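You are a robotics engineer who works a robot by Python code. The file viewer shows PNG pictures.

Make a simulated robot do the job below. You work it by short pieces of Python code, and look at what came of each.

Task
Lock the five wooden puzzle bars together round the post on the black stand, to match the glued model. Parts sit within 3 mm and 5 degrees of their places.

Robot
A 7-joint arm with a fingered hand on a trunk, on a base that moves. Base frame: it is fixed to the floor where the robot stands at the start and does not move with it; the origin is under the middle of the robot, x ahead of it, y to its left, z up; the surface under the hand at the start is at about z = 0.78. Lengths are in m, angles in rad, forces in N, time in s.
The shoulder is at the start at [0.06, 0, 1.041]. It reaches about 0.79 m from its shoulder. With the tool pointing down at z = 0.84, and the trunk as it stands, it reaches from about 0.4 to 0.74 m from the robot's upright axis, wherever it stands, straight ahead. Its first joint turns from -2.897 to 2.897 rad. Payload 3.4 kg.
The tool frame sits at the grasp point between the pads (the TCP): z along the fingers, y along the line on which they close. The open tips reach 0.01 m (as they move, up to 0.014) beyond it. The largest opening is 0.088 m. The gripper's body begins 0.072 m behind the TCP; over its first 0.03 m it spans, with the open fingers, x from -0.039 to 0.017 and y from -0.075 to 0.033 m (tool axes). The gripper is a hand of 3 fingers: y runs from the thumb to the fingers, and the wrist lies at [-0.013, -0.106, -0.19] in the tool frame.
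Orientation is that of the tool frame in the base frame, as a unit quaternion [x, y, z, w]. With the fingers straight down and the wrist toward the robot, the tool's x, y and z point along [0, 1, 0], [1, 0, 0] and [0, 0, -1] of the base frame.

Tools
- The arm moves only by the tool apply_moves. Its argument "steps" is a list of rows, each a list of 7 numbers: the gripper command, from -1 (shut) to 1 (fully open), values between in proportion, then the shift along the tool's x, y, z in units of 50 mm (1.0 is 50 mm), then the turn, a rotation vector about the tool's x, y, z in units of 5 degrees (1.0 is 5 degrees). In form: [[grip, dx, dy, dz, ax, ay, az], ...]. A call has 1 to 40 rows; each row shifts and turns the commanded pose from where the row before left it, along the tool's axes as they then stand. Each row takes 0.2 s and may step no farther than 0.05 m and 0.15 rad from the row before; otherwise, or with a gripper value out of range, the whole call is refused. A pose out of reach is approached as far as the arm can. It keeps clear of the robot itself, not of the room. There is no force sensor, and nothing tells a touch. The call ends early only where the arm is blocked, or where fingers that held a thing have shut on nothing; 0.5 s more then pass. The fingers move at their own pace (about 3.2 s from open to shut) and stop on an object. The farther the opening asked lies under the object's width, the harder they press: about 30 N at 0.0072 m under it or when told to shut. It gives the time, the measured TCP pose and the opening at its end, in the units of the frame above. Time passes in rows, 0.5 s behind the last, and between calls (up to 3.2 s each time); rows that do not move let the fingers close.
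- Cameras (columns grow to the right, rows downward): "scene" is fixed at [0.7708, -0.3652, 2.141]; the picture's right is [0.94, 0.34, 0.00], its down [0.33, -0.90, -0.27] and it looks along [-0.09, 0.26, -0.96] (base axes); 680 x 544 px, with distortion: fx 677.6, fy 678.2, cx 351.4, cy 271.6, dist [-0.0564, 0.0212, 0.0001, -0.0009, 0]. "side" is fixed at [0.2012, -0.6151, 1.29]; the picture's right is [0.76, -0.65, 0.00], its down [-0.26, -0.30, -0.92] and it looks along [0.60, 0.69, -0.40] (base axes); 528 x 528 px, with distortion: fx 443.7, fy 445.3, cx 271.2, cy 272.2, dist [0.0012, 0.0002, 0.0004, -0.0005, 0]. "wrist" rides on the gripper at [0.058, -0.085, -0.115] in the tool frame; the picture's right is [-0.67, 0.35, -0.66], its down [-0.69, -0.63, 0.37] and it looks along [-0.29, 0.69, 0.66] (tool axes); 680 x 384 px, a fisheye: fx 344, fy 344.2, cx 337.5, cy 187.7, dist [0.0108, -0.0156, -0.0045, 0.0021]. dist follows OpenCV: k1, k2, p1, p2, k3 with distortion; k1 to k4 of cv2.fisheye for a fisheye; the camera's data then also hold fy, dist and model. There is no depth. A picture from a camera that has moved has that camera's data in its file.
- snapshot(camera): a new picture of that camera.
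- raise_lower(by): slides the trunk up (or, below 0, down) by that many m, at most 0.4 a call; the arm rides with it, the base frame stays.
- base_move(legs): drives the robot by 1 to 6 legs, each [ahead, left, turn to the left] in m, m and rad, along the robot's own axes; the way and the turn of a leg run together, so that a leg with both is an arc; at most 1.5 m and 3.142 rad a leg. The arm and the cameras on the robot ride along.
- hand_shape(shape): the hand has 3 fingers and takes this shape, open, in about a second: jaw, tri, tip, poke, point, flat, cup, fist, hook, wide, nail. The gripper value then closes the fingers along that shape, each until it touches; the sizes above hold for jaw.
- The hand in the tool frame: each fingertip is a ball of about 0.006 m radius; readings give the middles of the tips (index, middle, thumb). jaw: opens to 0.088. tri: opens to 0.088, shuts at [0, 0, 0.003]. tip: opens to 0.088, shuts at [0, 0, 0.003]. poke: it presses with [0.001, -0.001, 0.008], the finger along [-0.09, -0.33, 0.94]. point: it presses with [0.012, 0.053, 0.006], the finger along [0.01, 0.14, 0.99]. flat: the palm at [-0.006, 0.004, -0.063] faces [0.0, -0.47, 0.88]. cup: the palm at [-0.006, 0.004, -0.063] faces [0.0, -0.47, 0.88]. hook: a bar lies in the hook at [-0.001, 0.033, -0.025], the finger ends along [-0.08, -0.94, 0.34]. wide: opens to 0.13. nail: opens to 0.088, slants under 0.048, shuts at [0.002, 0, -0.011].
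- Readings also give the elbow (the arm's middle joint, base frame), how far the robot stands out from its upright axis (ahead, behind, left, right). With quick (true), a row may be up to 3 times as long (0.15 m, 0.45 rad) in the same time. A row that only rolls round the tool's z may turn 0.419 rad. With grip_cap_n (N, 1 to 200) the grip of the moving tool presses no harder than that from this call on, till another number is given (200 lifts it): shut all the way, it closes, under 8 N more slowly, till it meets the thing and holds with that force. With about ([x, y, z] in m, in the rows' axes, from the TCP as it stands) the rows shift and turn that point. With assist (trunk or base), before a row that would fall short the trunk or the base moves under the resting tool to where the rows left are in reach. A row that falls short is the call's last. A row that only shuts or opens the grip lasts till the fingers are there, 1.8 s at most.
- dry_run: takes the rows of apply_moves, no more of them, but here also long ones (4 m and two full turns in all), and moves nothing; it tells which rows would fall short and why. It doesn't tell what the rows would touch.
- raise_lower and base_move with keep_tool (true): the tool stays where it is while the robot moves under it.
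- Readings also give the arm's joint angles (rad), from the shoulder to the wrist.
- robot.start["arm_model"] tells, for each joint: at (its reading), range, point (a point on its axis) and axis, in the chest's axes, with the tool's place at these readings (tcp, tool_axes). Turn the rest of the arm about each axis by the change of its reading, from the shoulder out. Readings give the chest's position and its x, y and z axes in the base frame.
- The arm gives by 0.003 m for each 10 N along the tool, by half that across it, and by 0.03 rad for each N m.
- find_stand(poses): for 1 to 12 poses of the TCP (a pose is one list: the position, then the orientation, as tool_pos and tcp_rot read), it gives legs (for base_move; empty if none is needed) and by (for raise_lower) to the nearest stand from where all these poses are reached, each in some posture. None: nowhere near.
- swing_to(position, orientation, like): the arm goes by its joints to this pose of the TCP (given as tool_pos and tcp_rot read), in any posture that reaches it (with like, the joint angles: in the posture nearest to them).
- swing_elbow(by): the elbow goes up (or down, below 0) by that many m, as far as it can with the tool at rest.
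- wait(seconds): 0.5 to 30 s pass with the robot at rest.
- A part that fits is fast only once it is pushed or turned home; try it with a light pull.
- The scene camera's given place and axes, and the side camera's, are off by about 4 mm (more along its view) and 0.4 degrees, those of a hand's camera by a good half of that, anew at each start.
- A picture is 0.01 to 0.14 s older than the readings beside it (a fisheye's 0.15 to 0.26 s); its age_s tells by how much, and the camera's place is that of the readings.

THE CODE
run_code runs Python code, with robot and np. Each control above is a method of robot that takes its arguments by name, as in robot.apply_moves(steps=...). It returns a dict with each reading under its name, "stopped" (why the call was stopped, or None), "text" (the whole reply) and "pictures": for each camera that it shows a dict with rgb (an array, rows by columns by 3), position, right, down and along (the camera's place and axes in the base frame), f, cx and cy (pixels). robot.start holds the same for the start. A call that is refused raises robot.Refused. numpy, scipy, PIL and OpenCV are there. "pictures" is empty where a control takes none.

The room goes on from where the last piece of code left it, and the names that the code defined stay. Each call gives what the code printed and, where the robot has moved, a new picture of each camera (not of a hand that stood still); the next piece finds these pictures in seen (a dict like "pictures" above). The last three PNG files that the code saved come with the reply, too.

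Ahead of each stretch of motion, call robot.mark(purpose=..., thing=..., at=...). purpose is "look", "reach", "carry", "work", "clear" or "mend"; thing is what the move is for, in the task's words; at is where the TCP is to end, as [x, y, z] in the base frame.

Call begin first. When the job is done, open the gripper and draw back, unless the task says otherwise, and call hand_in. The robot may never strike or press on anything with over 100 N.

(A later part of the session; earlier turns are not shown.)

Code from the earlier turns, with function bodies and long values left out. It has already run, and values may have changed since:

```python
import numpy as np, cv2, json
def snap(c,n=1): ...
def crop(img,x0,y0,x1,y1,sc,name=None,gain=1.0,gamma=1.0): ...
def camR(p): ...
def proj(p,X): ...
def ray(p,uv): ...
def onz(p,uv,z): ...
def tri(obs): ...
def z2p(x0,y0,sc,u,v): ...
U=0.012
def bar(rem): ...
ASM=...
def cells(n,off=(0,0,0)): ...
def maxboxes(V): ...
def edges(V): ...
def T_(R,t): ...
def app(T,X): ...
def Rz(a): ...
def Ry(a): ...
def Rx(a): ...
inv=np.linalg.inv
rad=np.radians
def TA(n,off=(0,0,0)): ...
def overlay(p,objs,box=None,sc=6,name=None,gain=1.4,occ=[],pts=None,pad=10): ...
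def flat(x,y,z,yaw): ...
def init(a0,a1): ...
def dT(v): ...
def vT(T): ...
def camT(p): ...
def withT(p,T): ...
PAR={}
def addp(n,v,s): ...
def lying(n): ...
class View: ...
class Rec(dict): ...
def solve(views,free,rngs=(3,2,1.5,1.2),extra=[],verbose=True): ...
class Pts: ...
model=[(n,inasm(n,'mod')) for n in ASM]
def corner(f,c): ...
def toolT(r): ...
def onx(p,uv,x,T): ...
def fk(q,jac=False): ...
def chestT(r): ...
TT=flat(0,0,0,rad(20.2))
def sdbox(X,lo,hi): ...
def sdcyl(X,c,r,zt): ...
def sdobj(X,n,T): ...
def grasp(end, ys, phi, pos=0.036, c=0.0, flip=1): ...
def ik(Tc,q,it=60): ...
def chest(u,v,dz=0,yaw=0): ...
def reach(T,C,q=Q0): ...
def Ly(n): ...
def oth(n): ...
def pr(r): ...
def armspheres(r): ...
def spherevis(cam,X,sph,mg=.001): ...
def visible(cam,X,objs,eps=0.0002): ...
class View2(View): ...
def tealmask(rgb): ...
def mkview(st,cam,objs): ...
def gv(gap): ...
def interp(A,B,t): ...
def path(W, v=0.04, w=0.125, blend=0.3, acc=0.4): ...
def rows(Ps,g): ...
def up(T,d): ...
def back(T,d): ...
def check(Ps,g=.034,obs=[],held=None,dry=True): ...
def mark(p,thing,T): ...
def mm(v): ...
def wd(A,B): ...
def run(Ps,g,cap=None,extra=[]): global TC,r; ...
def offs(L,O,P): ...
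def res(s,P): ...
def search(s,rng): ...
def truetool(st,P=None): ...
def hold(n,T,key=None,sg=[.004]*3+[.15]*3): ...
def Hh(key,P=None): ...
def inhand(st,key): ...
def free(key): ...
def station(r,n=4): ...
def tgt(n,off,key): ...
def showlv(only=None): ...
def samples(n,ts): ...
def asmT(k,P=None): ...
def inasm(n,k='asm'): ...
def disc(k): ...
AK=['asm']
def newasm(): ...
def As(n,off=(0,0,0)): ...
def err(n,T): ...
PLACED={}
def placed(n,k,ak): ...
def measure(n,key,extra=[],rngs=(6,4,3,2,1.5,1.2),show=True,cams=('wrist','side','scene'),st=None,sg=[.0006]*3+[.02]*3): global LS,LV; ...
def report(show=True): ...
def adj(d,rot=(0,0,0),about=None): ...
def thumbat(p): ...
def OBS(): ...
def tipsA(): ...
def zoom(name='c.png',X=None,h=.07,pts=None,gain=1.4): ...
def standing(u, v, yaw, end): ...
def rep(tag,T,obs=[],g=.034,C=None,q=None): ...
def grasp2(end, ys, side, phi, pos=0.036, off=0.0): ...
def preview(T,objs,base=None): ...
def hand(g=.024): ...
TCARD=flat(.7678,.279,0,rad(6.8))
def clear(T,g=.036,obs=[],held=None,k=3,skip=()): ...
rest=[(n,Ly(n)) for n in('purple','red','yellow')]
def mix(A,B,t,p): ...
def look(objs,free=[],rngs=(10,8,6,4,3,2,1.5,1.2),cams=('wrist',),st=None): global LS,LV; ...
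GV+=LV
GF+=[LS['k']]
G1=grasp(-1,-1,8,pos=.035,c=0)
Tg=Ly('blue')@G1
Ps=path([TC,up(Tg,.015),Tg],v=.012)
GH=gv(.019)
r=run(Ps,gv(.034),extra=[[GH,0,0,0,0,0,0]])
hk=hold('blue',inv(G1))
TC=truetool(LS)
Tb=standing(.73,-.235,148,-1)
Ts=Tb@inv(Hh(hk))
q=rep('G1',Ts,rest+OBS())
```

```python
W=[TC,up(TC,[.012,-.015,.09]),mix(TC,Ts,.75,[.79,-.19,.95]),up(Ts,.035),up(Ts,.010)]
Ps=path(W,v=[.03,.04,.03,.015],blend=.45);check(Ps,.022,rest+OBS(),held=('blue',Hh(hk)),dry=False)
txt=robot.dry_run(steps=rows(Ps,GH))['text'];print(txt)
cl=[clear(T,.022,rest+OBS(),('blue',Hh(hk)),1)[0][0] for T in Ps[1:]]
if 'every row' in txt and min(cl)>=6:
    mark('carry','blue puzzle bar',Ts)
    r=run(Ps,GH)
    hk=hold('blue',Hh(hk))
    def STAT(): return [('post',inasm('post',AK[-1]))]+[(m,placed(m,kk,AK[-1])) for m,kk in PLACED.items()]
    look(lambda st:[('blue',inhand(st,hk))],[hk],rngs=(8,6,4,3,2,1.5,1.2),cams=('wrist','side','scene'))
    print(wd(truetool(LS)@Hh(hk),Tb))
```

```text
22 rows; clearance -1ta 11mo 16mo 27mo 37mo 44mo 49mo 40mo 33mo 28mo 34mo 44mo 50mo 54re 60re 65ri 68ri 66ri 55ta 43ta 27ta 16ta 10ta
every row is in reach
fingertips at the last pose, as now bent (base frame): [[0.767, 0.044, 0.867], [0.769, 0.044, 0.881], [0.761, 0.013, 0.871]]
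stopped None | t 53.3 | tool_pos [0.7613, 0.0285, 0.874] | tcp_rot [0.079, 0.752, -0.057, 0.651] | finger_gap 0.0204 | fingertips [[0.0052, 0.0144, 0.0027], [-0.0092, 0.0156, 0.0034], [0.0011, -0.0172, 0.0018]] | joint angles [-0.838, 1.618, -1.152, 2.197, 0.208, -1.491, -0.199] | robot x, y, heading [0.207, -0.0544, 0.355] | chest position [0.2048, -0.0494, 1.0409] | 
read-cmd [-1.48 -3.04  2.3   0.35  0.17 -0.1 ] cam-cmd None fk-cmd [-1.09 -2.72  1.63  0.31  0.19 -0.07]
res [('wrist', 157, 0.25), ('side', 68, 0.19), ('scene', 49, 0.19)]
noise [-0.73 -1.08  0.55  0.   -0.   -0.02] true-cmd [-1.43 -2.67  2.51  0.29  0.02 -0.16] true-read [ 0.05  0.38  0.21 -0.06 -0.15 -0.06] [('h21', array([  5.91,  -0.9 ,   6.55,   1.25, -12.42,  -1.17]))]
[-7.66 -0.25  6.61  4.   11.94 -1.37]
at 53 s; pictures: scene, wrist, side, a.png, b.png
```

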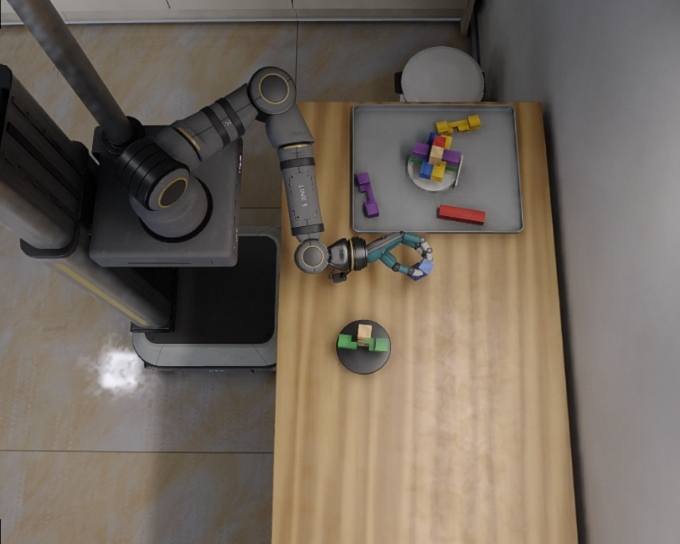

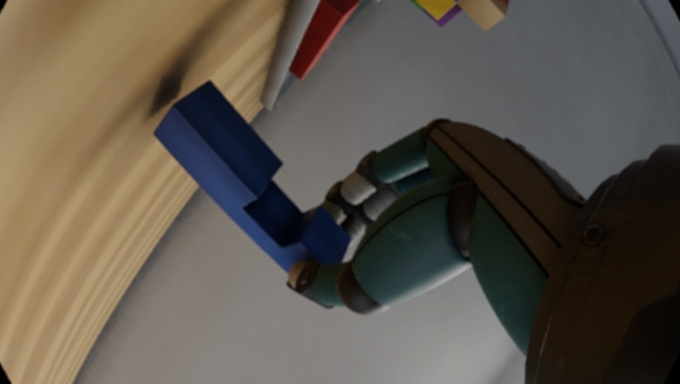

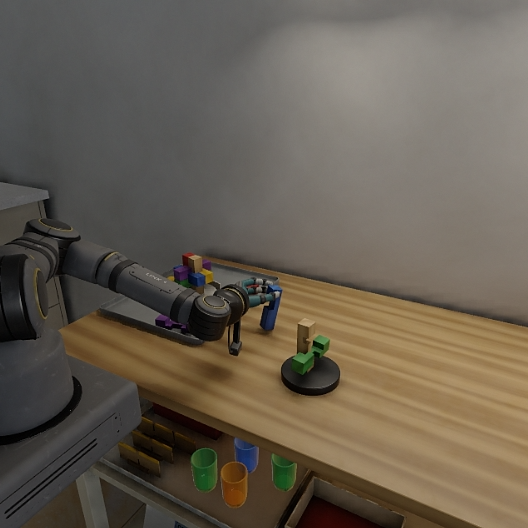

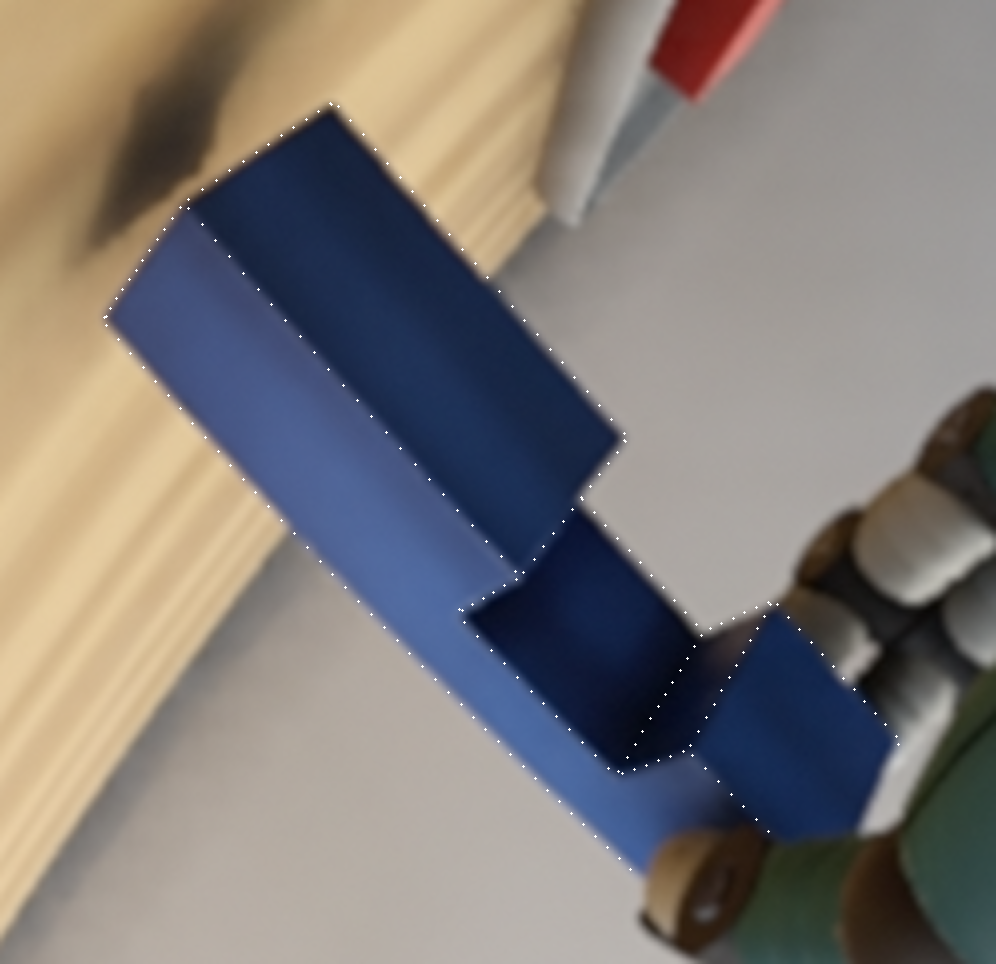

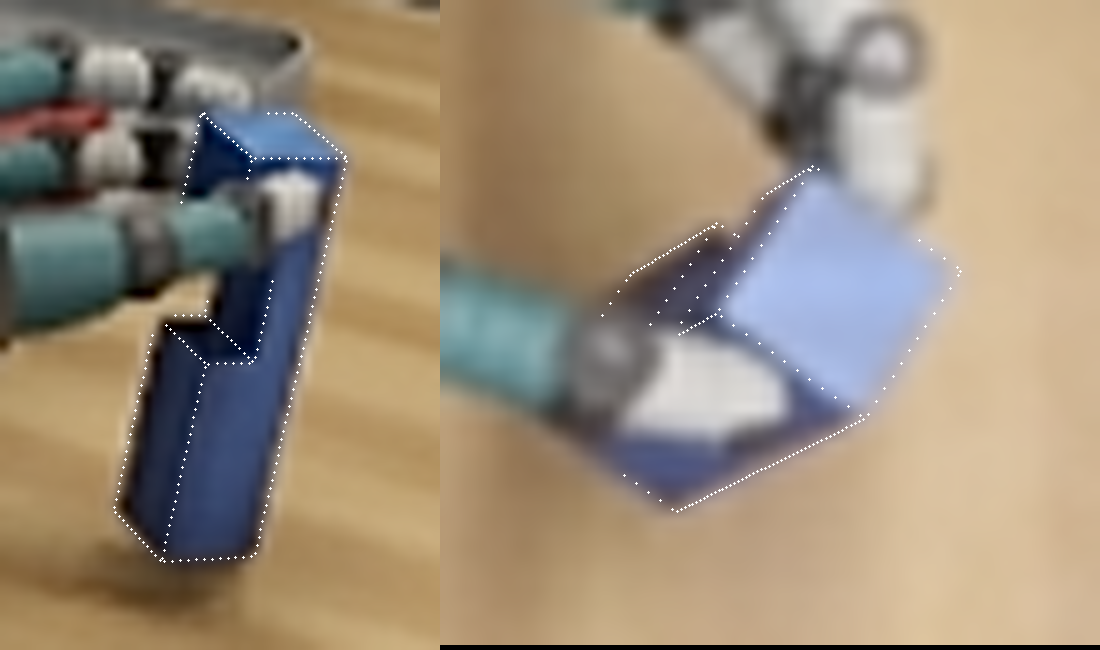

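```python
TC=truetool(LS);print('tips in bar',app(inv(Hh(hk)),r['fingertips']))
Tb2=Tb@dT([0,0,0,0,rad(-2),0]);Ts=Tb2@inv(Hh(hk))
Ps=path([TC,up(Ts,.008),up(Ts,.003)],v=.008,w=.07);check(Ps,.022,rest+OBS(),dry=False);check(Ps,.022,rest+OBS(),held=('blue',Hh(hk)),dry=False)
r=run(Ps,GH)
hk=hold('blue',Hh(hk))
look(lambda st:[('blue',inhand(st,hk))],[hk],rngs=(8,6,4,3,2,1.5,1.2),cams=('wrist','side','scene'))
print(wd(truetool(LS)@Hh(hk),Tb));zoom(X=app(truetool(LS),[.03,-.04,-.06]),h=.12)
```

```text
tips in bar [[-0.0335 -0.0136  0.0027]
 [-0.0479 -0.015   0.0031]
 [-0.0379  0.0179  0.0028]]
5 rows; clearance 31ta 28ta 22ta 16ta 10ta 7ta
5 rows; clearance 5ta 5ta 5ta 7ta 5ta 2ta
stopped None | t 54.7 | tool_pos [0.7623, 0.0316, 0.8694] | tcp_rot [0.054, 0.692, -0.067, 0.716] | finger_gap 0.02 | fingertips [[0.0049, 0.0162, 0.0032], [-0.0092, 0.0156, 0.0034], [0.0011, -0.0172, 0.0018]] | joint angles [-0.819, 1.695, -1.072, 2.135, 0.419, -1.546, -0.377] | robot x, y, heading [0.207, -0.0543, 0.355] | chest position [0.2048, -0.0494, 1.0409] | 
read-cmd [ 0.04  0.07 -1.17 -0.1   0.28 -0.06] cam-cmd None fk-cmd [ 0.25 -0.86 -2.1  -0.18  0.29 -0.05]
res [('wrist', 154, 0.21), ('side', 65, 0.16), ('scene', 60, 0.18)]
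noise [ 0.13 -1.03 -1.26 -0.01  0.02 -0.01] true-cmd [ 0.05 -0.51 -0.46 -0.07  0.12  0.02] true-read [ 0.   -0.58  0.7   0.03 -0.17  0.09] [('h22', array([ 0.01, -0.13, -0.46,  0.21, -0.24,  0.62]))]
[ 0.44 -0.52  2.5  -0.22  2.44 -0.18]
at 55 s; pictures: scene, wrist, side, a.png, b.png, c.png
```

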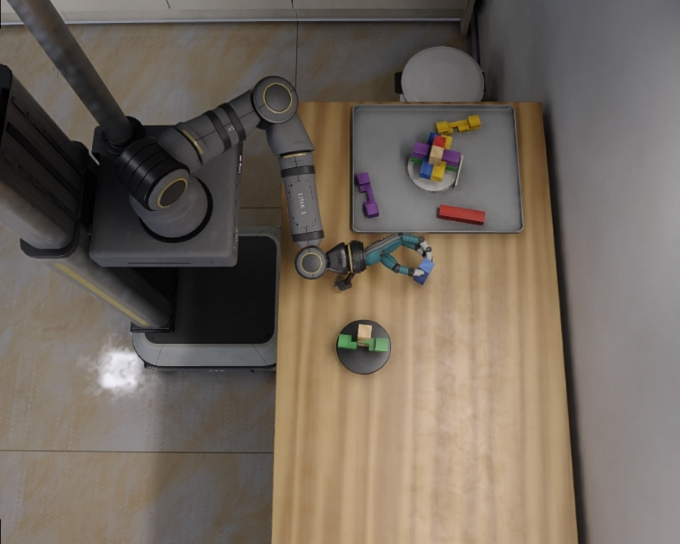

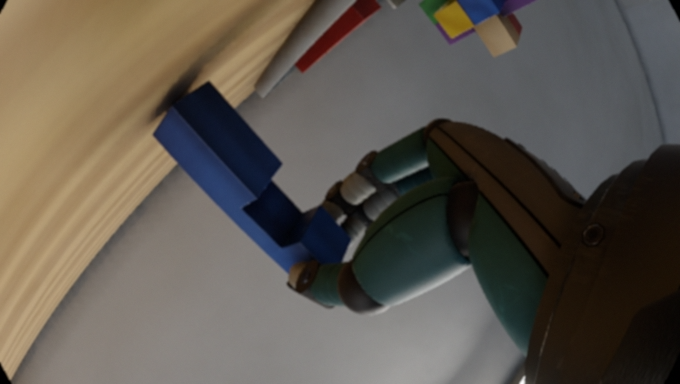

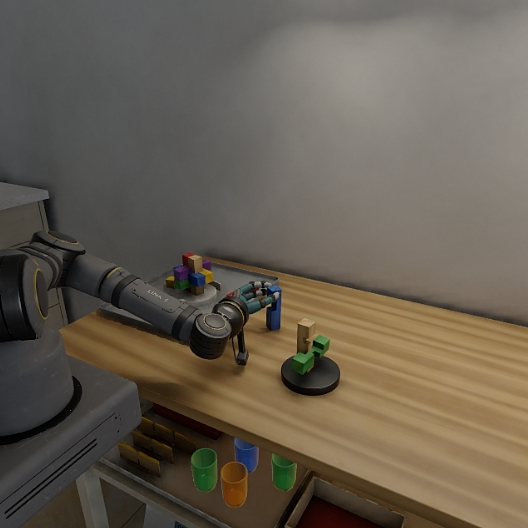

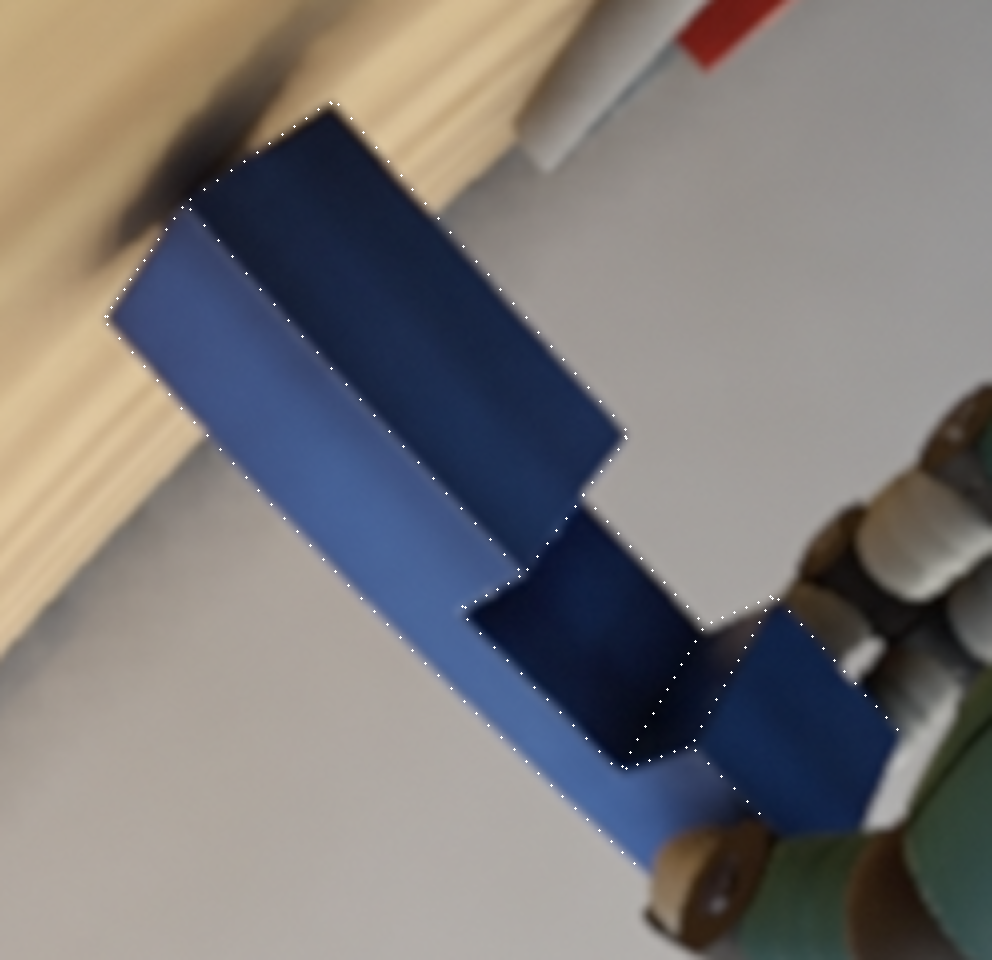

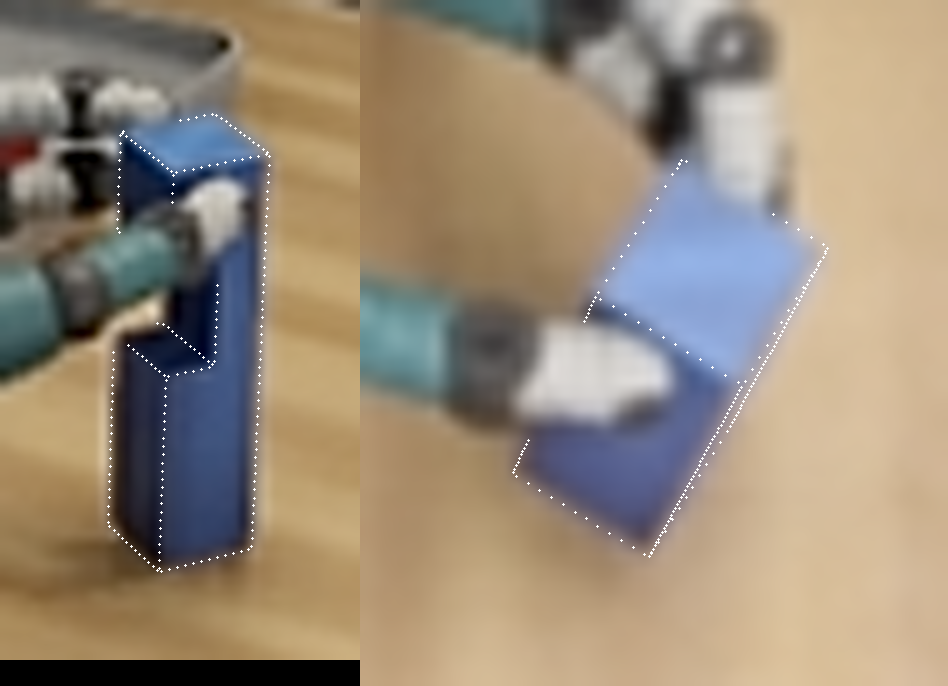

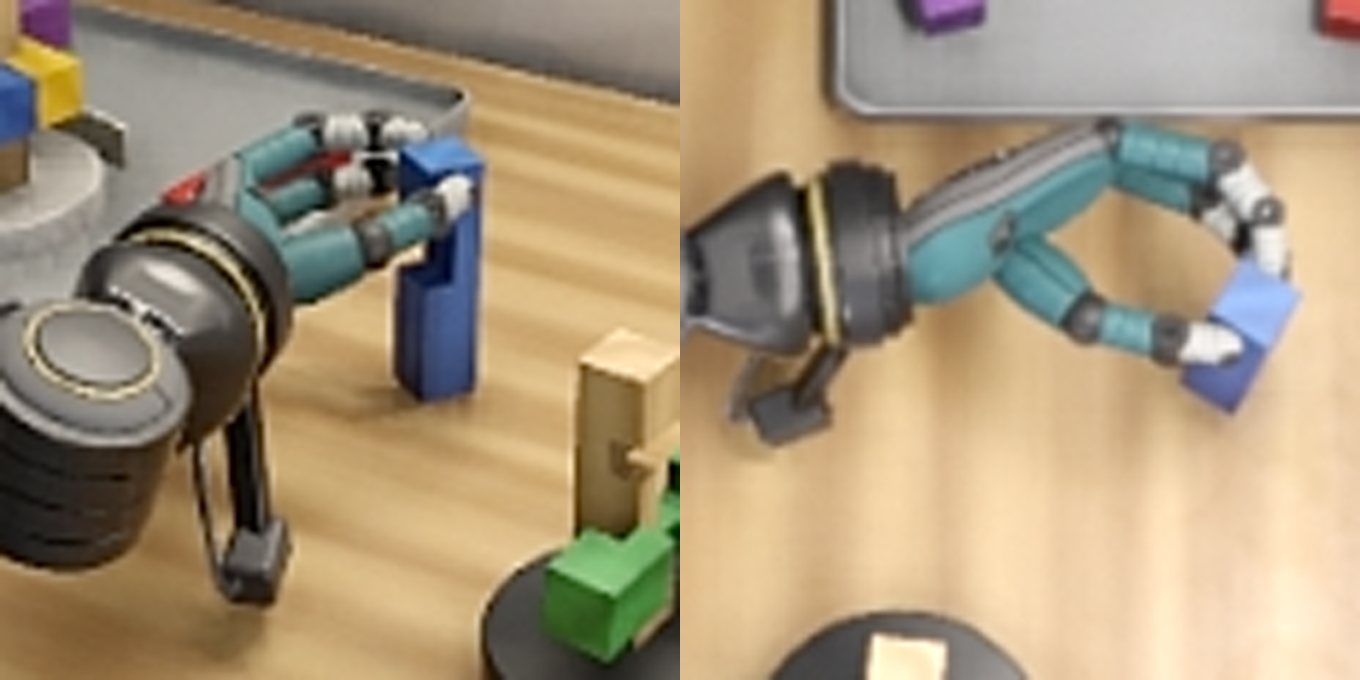

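```python
TC=truetool(LS)
Ts=Tb@dT([0,0,0,0,rad(-1.5),0])@inv(Hh(hk))
r=run([TC,interp(TC,Ts,.6),Ts,Ts],GH,extra=[[gv(.040),0,0,0,0,0,0]])
bk=hold('blue',Tb,sg=[.003]*3+[.1,.01,.01])
look([('blue',free(bk))],[bk],rngs=(8,6,4,3,2,1.5,1.2),cams=('wrist','side','scene'))
print(wd(Hh(bk),Tb))
TC=truetool(LS);G2=grasp2(-1,-1,-1,45,.0365,.001);Tg=Hh(bk)@G2
ob=rest+OBS()+[('blue',Hh(bk))]
Ps=path([TC,up(interp(TC,Tg,.03),.04),up(Tg,.032)],v=.025,blend=.4);check(Ps,.04,ob)
```

```text
stopped None | t 56.7 | tool_pos [0.7615, 0.0304, 0.8659] | tcp_rot [0.053, 0.685, -0.06, 0.724] | finger_gap 0.0368 | fingertips [[0.0047, 0.0252, 0.0042], [-0.0096, 0.0256, 0.0033], [0.0005, -0.0268, 0.0029]] | joint angles [-0.806, 1.707, -1.056, 2.117, 0.45, -1.566, -0.393] | robot x, y, heading [0.207, -0.0544, 0.355] | chest position [0.2048, -0.0494, 1.0409] | 
read-cmd [ 0.29 -0.77 -1.62 -0.19 -0.11  0.41] cam-cmd None fk-cmd [ 1.25 -0.37 -1.59 -0.26 -0.09  0.22]
res [('wrist', 161, 0.25), ('side', 65, 0.17), ('scene', 60, 0.16)]
noise [-0.55 -0.59 -0.57 -0.    0.    0.  ] true-cmd [ 0.99  0.2  -0.94 -0.24 -0.09  0.34] true-read [ 0.69  0.97  0.68 -0.05  0.02 -0.07] [('h23', array([ 0.33,  0.88, -0.74, -2.18, -0.19,  0.09]))]
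[ 0.54 -1.01 -0.33 -0.05  0.2   2.18]
17 rows; clearance 0ta 7bl 14bl 23bl 23bl 21bl 19bl 18bl 17bl 16bl 15bl 15bl 16bl 16bl 17bl 16bl 15bl 15bl
every row is in reach
fingertips at the last pose, as now bent (base frame): [[0.792, 0.031, 0.891], [0.792, 0.021, 0.902], [0.74, 0.037, 0.895]]
at 57 s; pictures: scene, wrist, side, a.png, b.png
```

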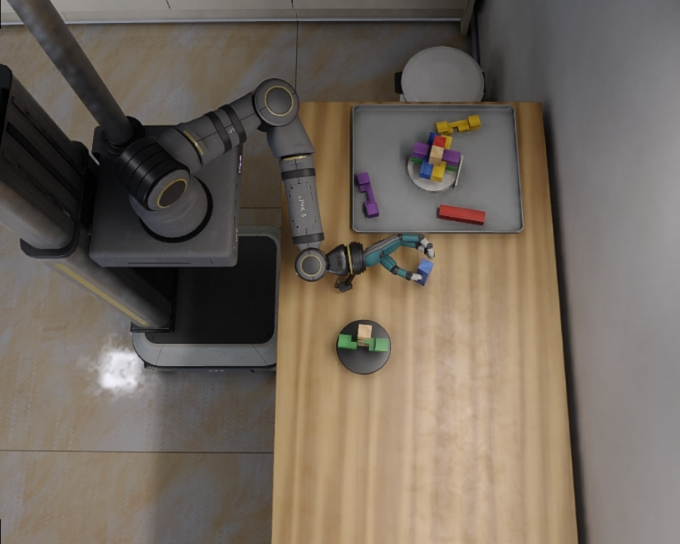

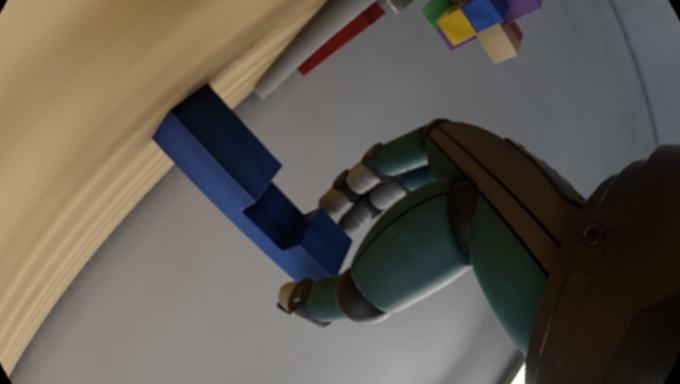

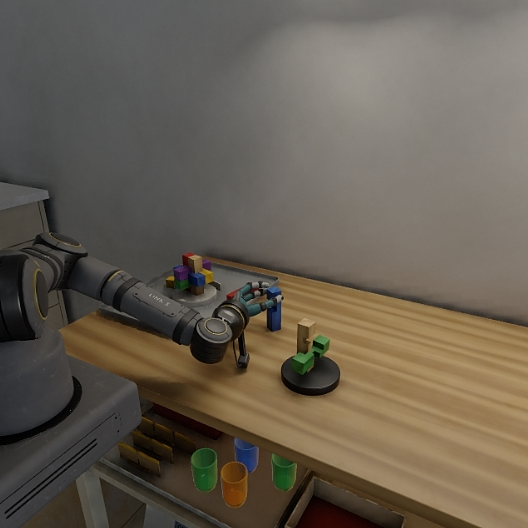

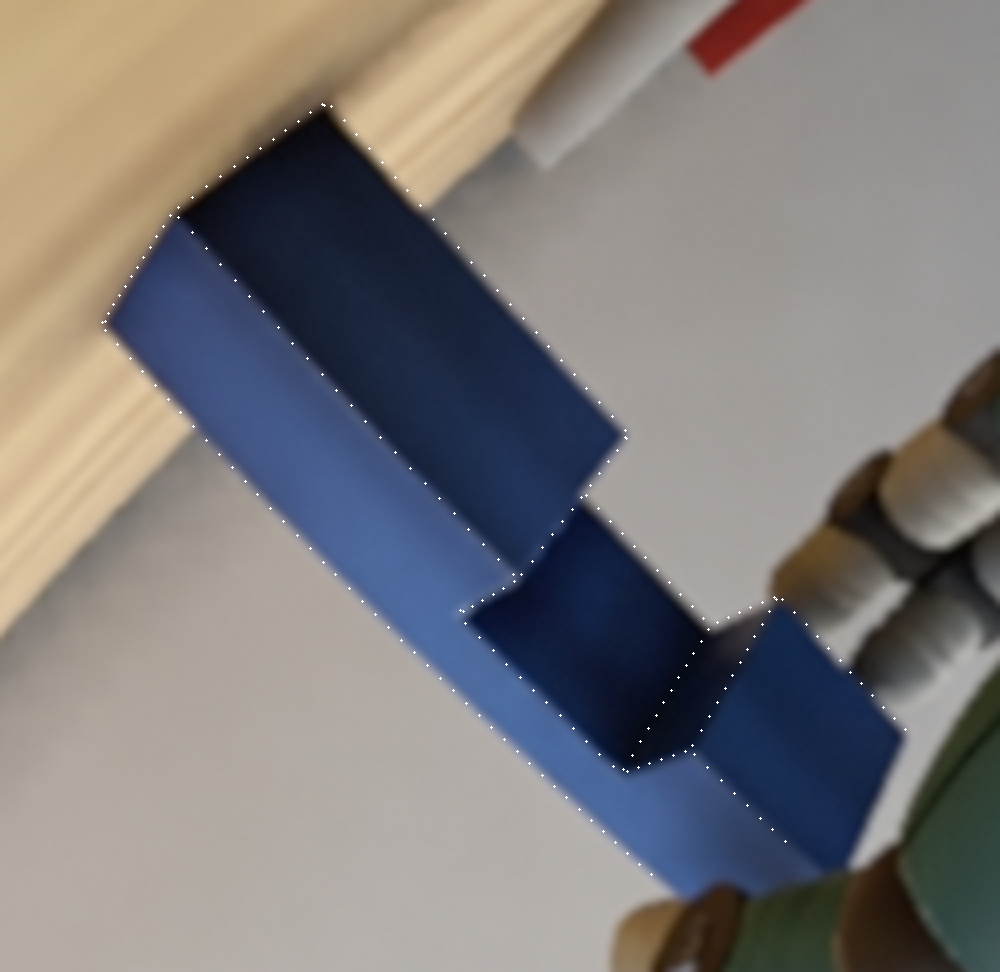

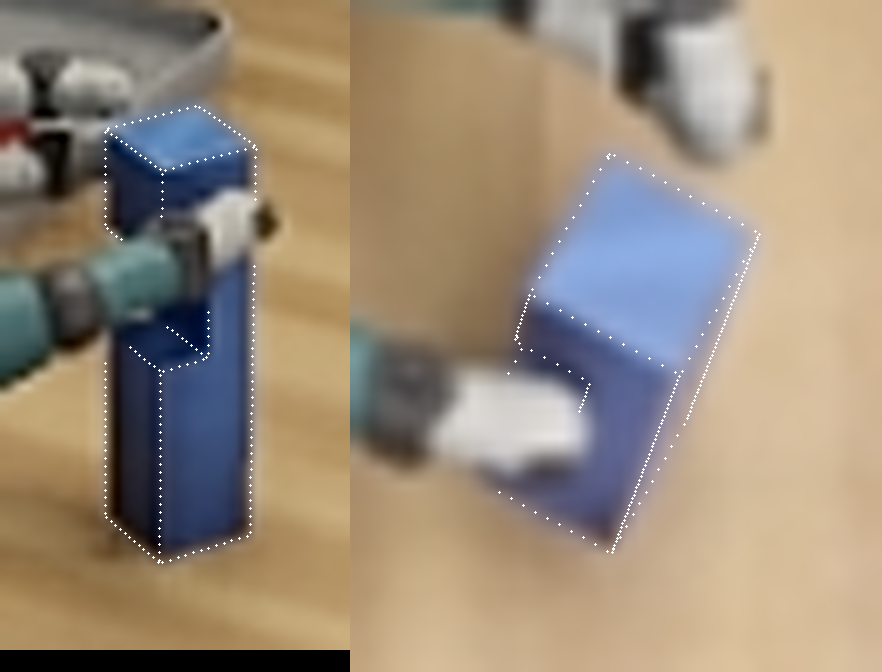

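```python
G2=grasp2(-1,-1,-1,45,.0365,.002);Tg=Hh(bk)@G2
mark('reach','blue puzzle bar',Tg)
Ps=path([TC,up(interp(TC,Tg,.03),.04),up(Tg,.028)],v=.025,blend=.4)
r=run(Ps,gv(.038))
look([('blue',free(bk))],[],rngs=(8,6,4,3,2,1.5,1.2),cams=('wrist','side','scene'))
print('tips in bar',app(inv(Hh(bk))@truetool(LS),r['fingertips']))
```

```text
stopped None | t 60.6 | tool_pos [0.766, 0.0349, 0.8947] | tcp_rot [0.706, 0.597, -0.292, 0.245] | finger_gap 0.0372 | fingertips [[0.0047, 0.0252, 0.0042], [-0.0099, 0.025, 0.003], [0.0002, -0.0264, 0.0028]] | joint angles [-0.913, 1.585, -1.576, 1.48, 0.831, 0.897, -0.047] | robot x, y, heading [0.207, -0.0544, 0.355] | chest position [0.2055, -0.049, 1.0411] | 
read-cmd [-1.78 -0.75  0.72  0.27 -0.08 -0.01] cam-cmd None fk-cmd [-0.22  0.31  0.67  0.18 -0.09  0.  ]
res [('wrist', 208, 0.3), ('side', 82, 0.21), ('scene', 76, 0.15)]
noise [-0.1  -0.02  0.16  0.07 -0.16 -0.05] true-cmd [-2.03  1.41 -0.1   0.01 -0.05 -0.11] true-read [-0.25  2.17 -0.82 -0.27  0.03 -0.1 ] []
tips in bar [[-0.0592 -0.0065 -0.0229]
 [-0.0704  0.003  -0.0227]
 [-0.0633 -0.0044  0.0287]]
at 61 s; pictures: scene, wrist, side, a.png, b.png
```

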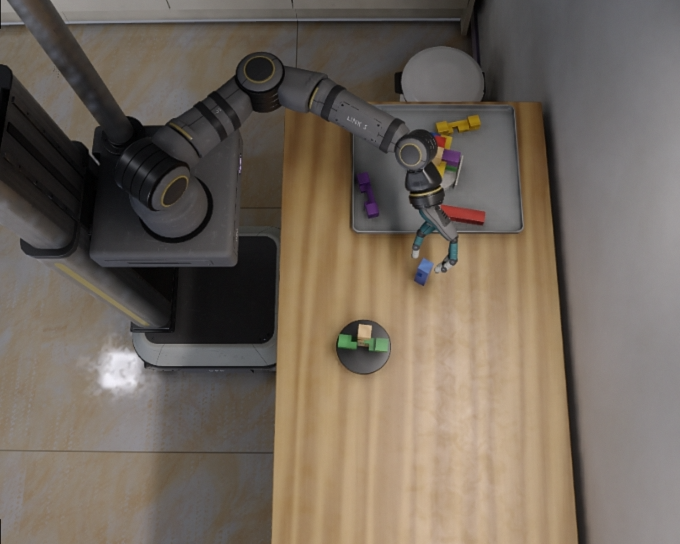

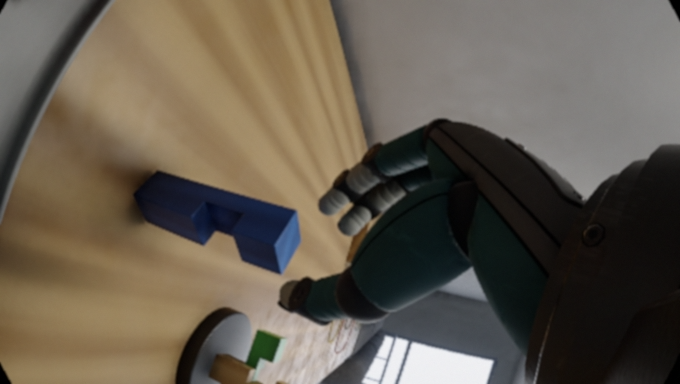

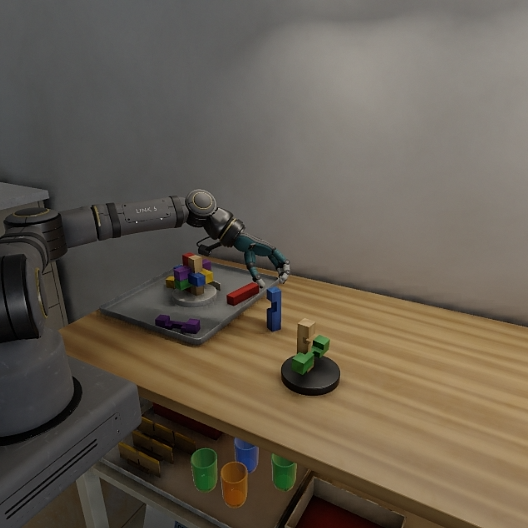

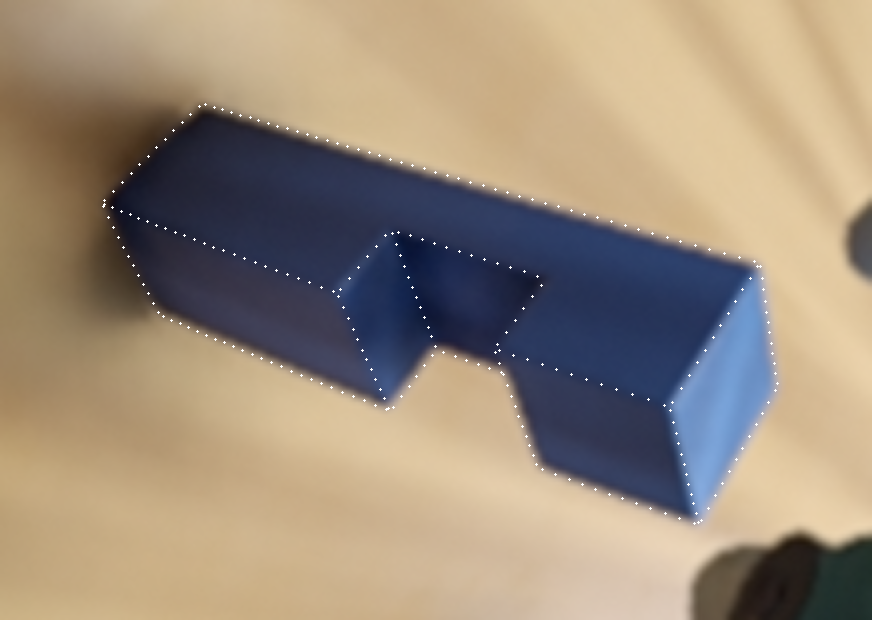

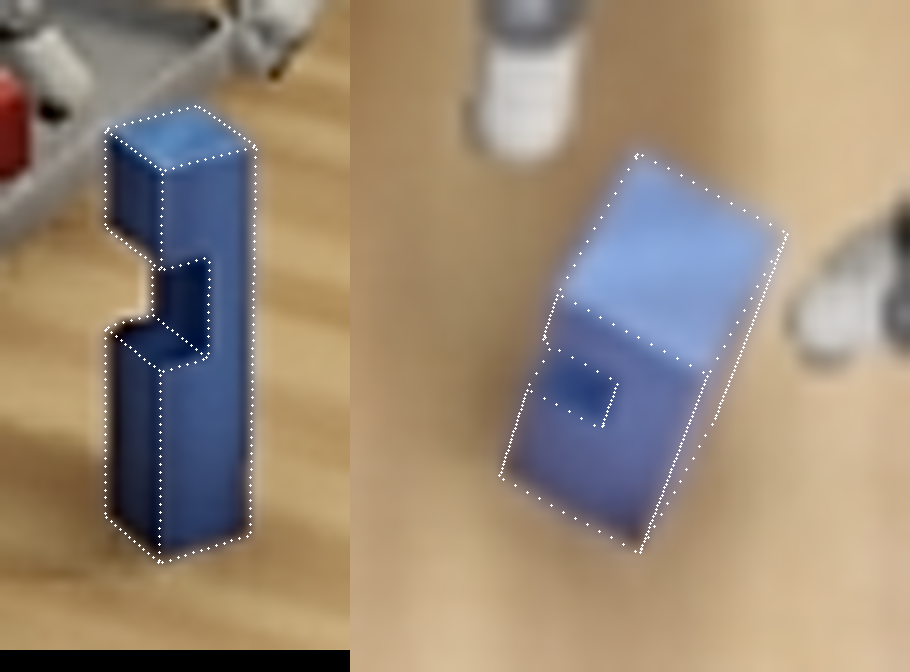

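```python
TC=truetool(LS)
Ps=path([TC,up(Tg,.018),Tg],v=.012);check(Ps,.038,ob,dry=False)
r=run(Ps,gv(.038),cap=15,extra=[[-1,0,0,0,0,0,0]])
hk=hold('blue',inv(G2))
look(lambda st:[('blue',inhand(st,hk))],[hk],rngs=(8,6,4,3,2,1.5,1.2),cams=('wrist','side','scene'))
print('tips in bar',app(inv(Hh(hk)),r['fingertips']))
TC=truetool(LS)
Tp=tgt('blue',[-.004,-.066,.004],hk)
W=[TC,up(interp(TC,Tp,.03),.05),mix(TC,Tp,.5,[.74,-.44,.93]),tgt('blue',[.005,-.085,.03],hk),Tp]
Ps=path(W,v=[.03,.04,.035,.015],blend=.45);check(Ps,.022,rest+OBS(),held=('blue',Hh(hk)))
```

```text
4 rows; clearance 9bl 7bl 6bl 6bl 6bl
stopped None | t 63.3 | tool_pos [0.7685, 0.0346, 0.8664] | tcp_rot [0.706, 0.597, -0.292, 0.245] | finger_gap 0.0195 | fingertips [[0.0059, 0.015, 0.0027], [-0.0084, 0.0163, 0.0031], [0.0004, -0.0155, 0.0027]] | joint angles [-0.904, 1.627, -1.532, 1.468, 0.841, 0.864, -0.005] | robot x, y, heading [0.207, -0.0544, 0.355] | chest position [0.2055, -0.049, 1.0411] | 
read-cmd [ 0.72 -1.05  0.42  0.27 -0.08 -0.01] cam-cmd None fk-cmd [ 1.12 -0.88 -0.15  0.17  0.03  0.02]
res [('wrist', 155, 0.23), ('side', 81, 0.19), ('scene', 64, 0.17)]
noise [ 0.31 -1.16 -0.41 -0.01 -0.03  0.01] true-cmd [-0.84  1.05  0.55  0.06 -0.14 -0.09] true-read [-1.55  2.1   0.13 -0.21 -0.06 -0.08] [('h24', array([-0.21, -0.4 , -1.2 ,  0.22, -1.51, -1.51]))]
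tips in bar [[-0.0314 -0.0079 -0.0129]
 [-0.0416  0.0022 -0.014 ]
 [-0.0346 -0.004   0.0176]]
18 rows; clearance 0ta 11ta 32ta 48ta 51ta 55ta 59ta 63ta 67ta 62gr 52gr 40gr 26gr 17gr 21gr 26gr 16gr 8gr 5gr
every row is in reach
fingertips at the last pose, as now bent (base frame): [[0.751, -0.236, 0.855], [0.754, -0.246, 0.845], [0.723, -0.248, 0.851]]
at 63 s; pictures: scene, wrist, side, a.png, b.png
```

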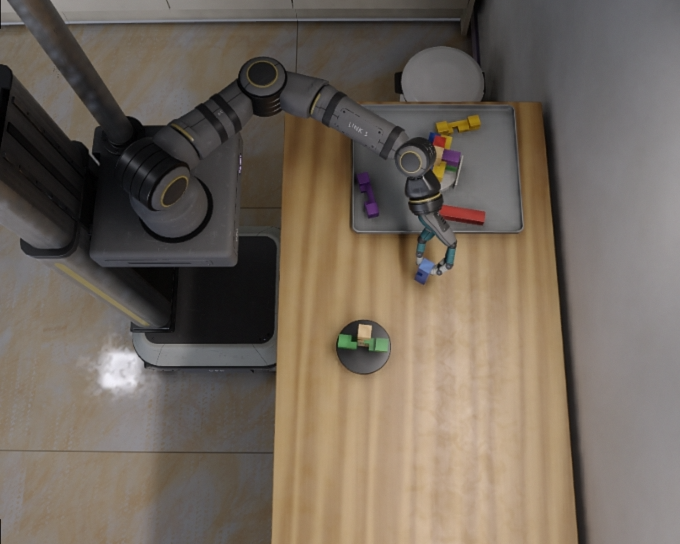

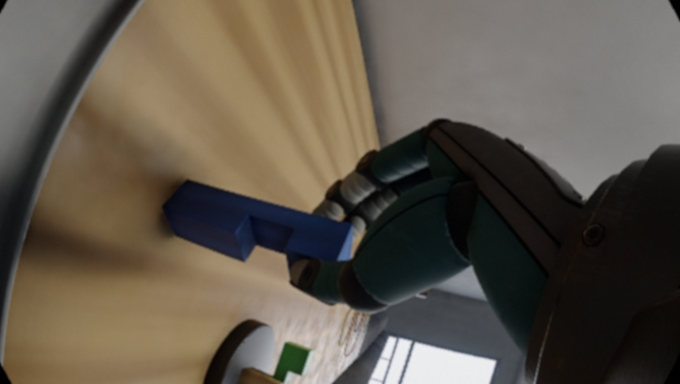

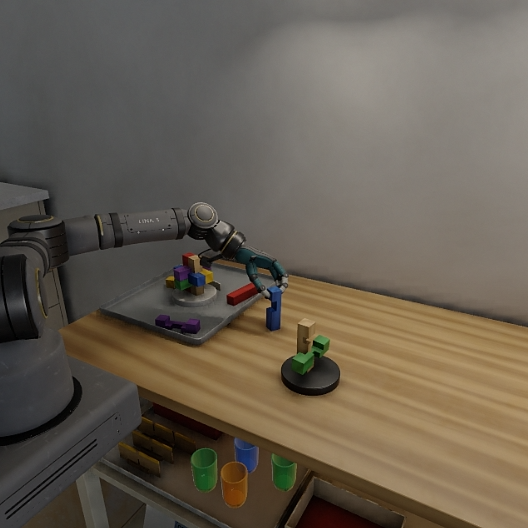

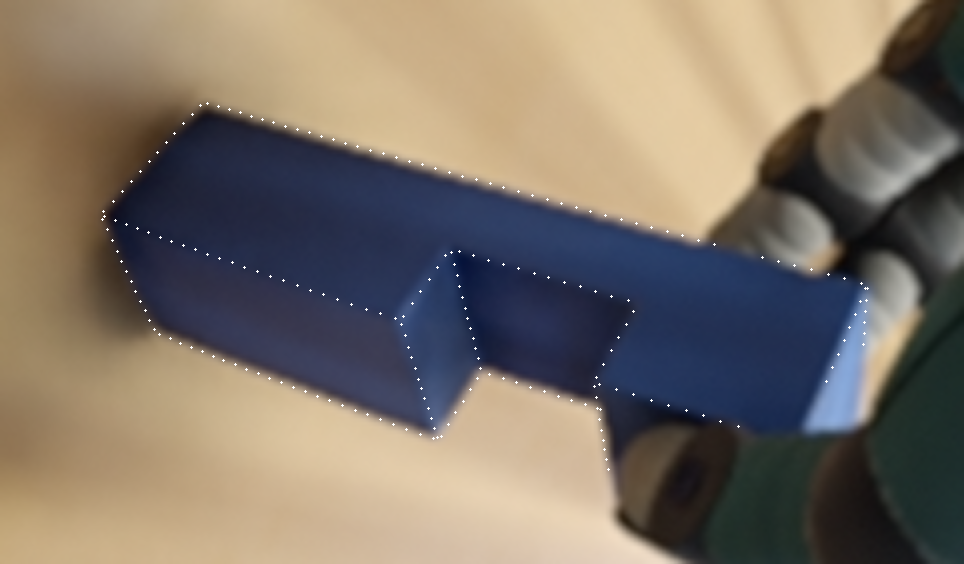

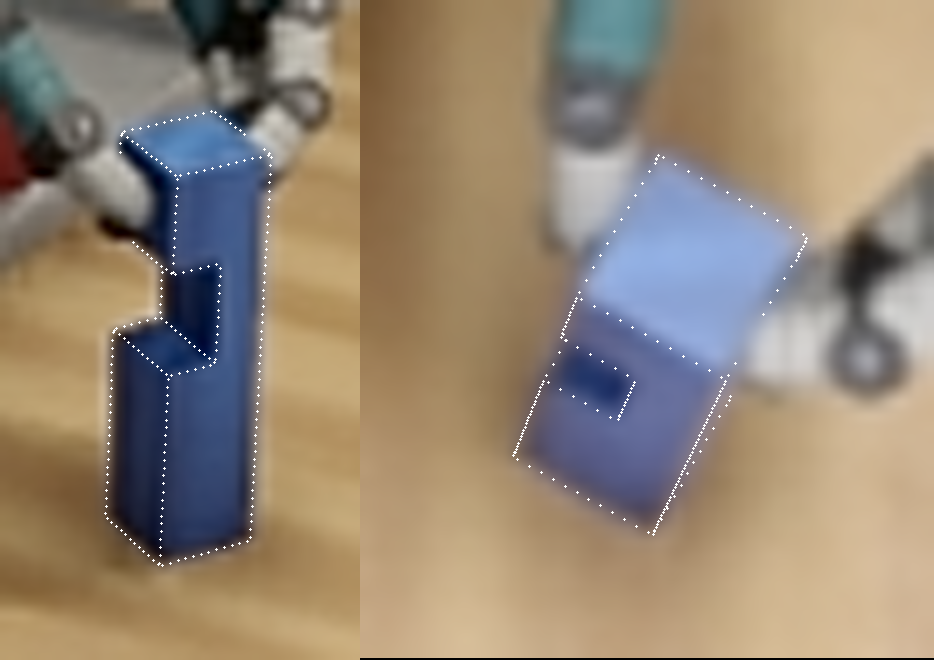

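```python
Tp=tgt('blue',[-.003,-.070,.004],hk)
W=[TC,up(interp(TC,Tp,.03),.05),mix(TC,Tp,.5,[.745,-.45,.93]),tgt('blue',[.005,-.088,.03],hk),Tp]
Ps=path(W,v=[.025,.035,.03,.015],w=.11,blend=.45);check(Ps,.022,rest+OBS(),held=('blue',Hh(hk)),dry=False)
mark('carry','blue puzzle bar',tgt('blue',[0,.02,0],hk))
r=run(Ps,-1)
hk=measure('blue',hk,rngs=(12,10,8,6,4,3,2,1.5,1.2));print('tips in bar',app(inv(Hh(hk)),r['fingertips']))
```

```text
19 rows; clearance 0ta 9ta 29ta 47ta 51ta 53ta 57ta 61ta 65ta 68ta 64gr 54gr 41gr 27gr 19gr 24gr 29gr 20gr 12gr 9gr
stopped None | t 68.3 | tool_pos [0.7389, -0.247, 0.854] | tcp_rot [0.578, 0.727, 0.232, -0.29] | finger_gap 0.0178 | fingertips [[0.0059, 0.015, 0.0027], [-0.0084, 0.0163, 0.0031], [0.0016, -0.0148, 0.003]] | joint angles [0.867, 1.361, -0.656, 0.723, 1.566, 1.632, -1.068] | robot x, y, heading [0.207, -0.0544, 0.355] | chest position [0.2066, -0.0506, 1.0414] | 
read-cmd [ 1.59  0.34 -0.71  0.07  0.15 -0.09] cam-cmd None fk-cmd [ 4.23 -1.74 -0.41  0.11  0.14 -0.  ]
res [('wrist', 489, 0.12), ('side', 147, 0.2), ('scene', 308, 0.21)]
stand moved [-0.29 -0.11  0.   -0.33  0.01 -0.01] [ 0.7035 -0.1454  0.845   0.2486] view noise [ 0.01 -0.05 -0.22  0.03 -0.07  0.02]
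green vs place [-0.99 -0.43 -0.46  4.47  0.11  0.31]
HELD blue vs place [ -0.44 -70.68   2.68  -2.72   0.66  -1.34] slip [ 0.08  1.24 -0.66  0.42  1.69  2.58]
true-cmd [ 1.39 -0.51  0.01 -0.19  0.2   0.01] true-read [-0.2  -0.85  0.72 -0.26  0.06  0.1 ]
tips in bar [[-0.0315 -0.0078 -0.0131]
 [-0.0411  0.0027 -0.0146]
 [-0.0344 -0.0042  0.0166]]
at 68 s; pictures: scene, wrist, side, a.png, b.png
```

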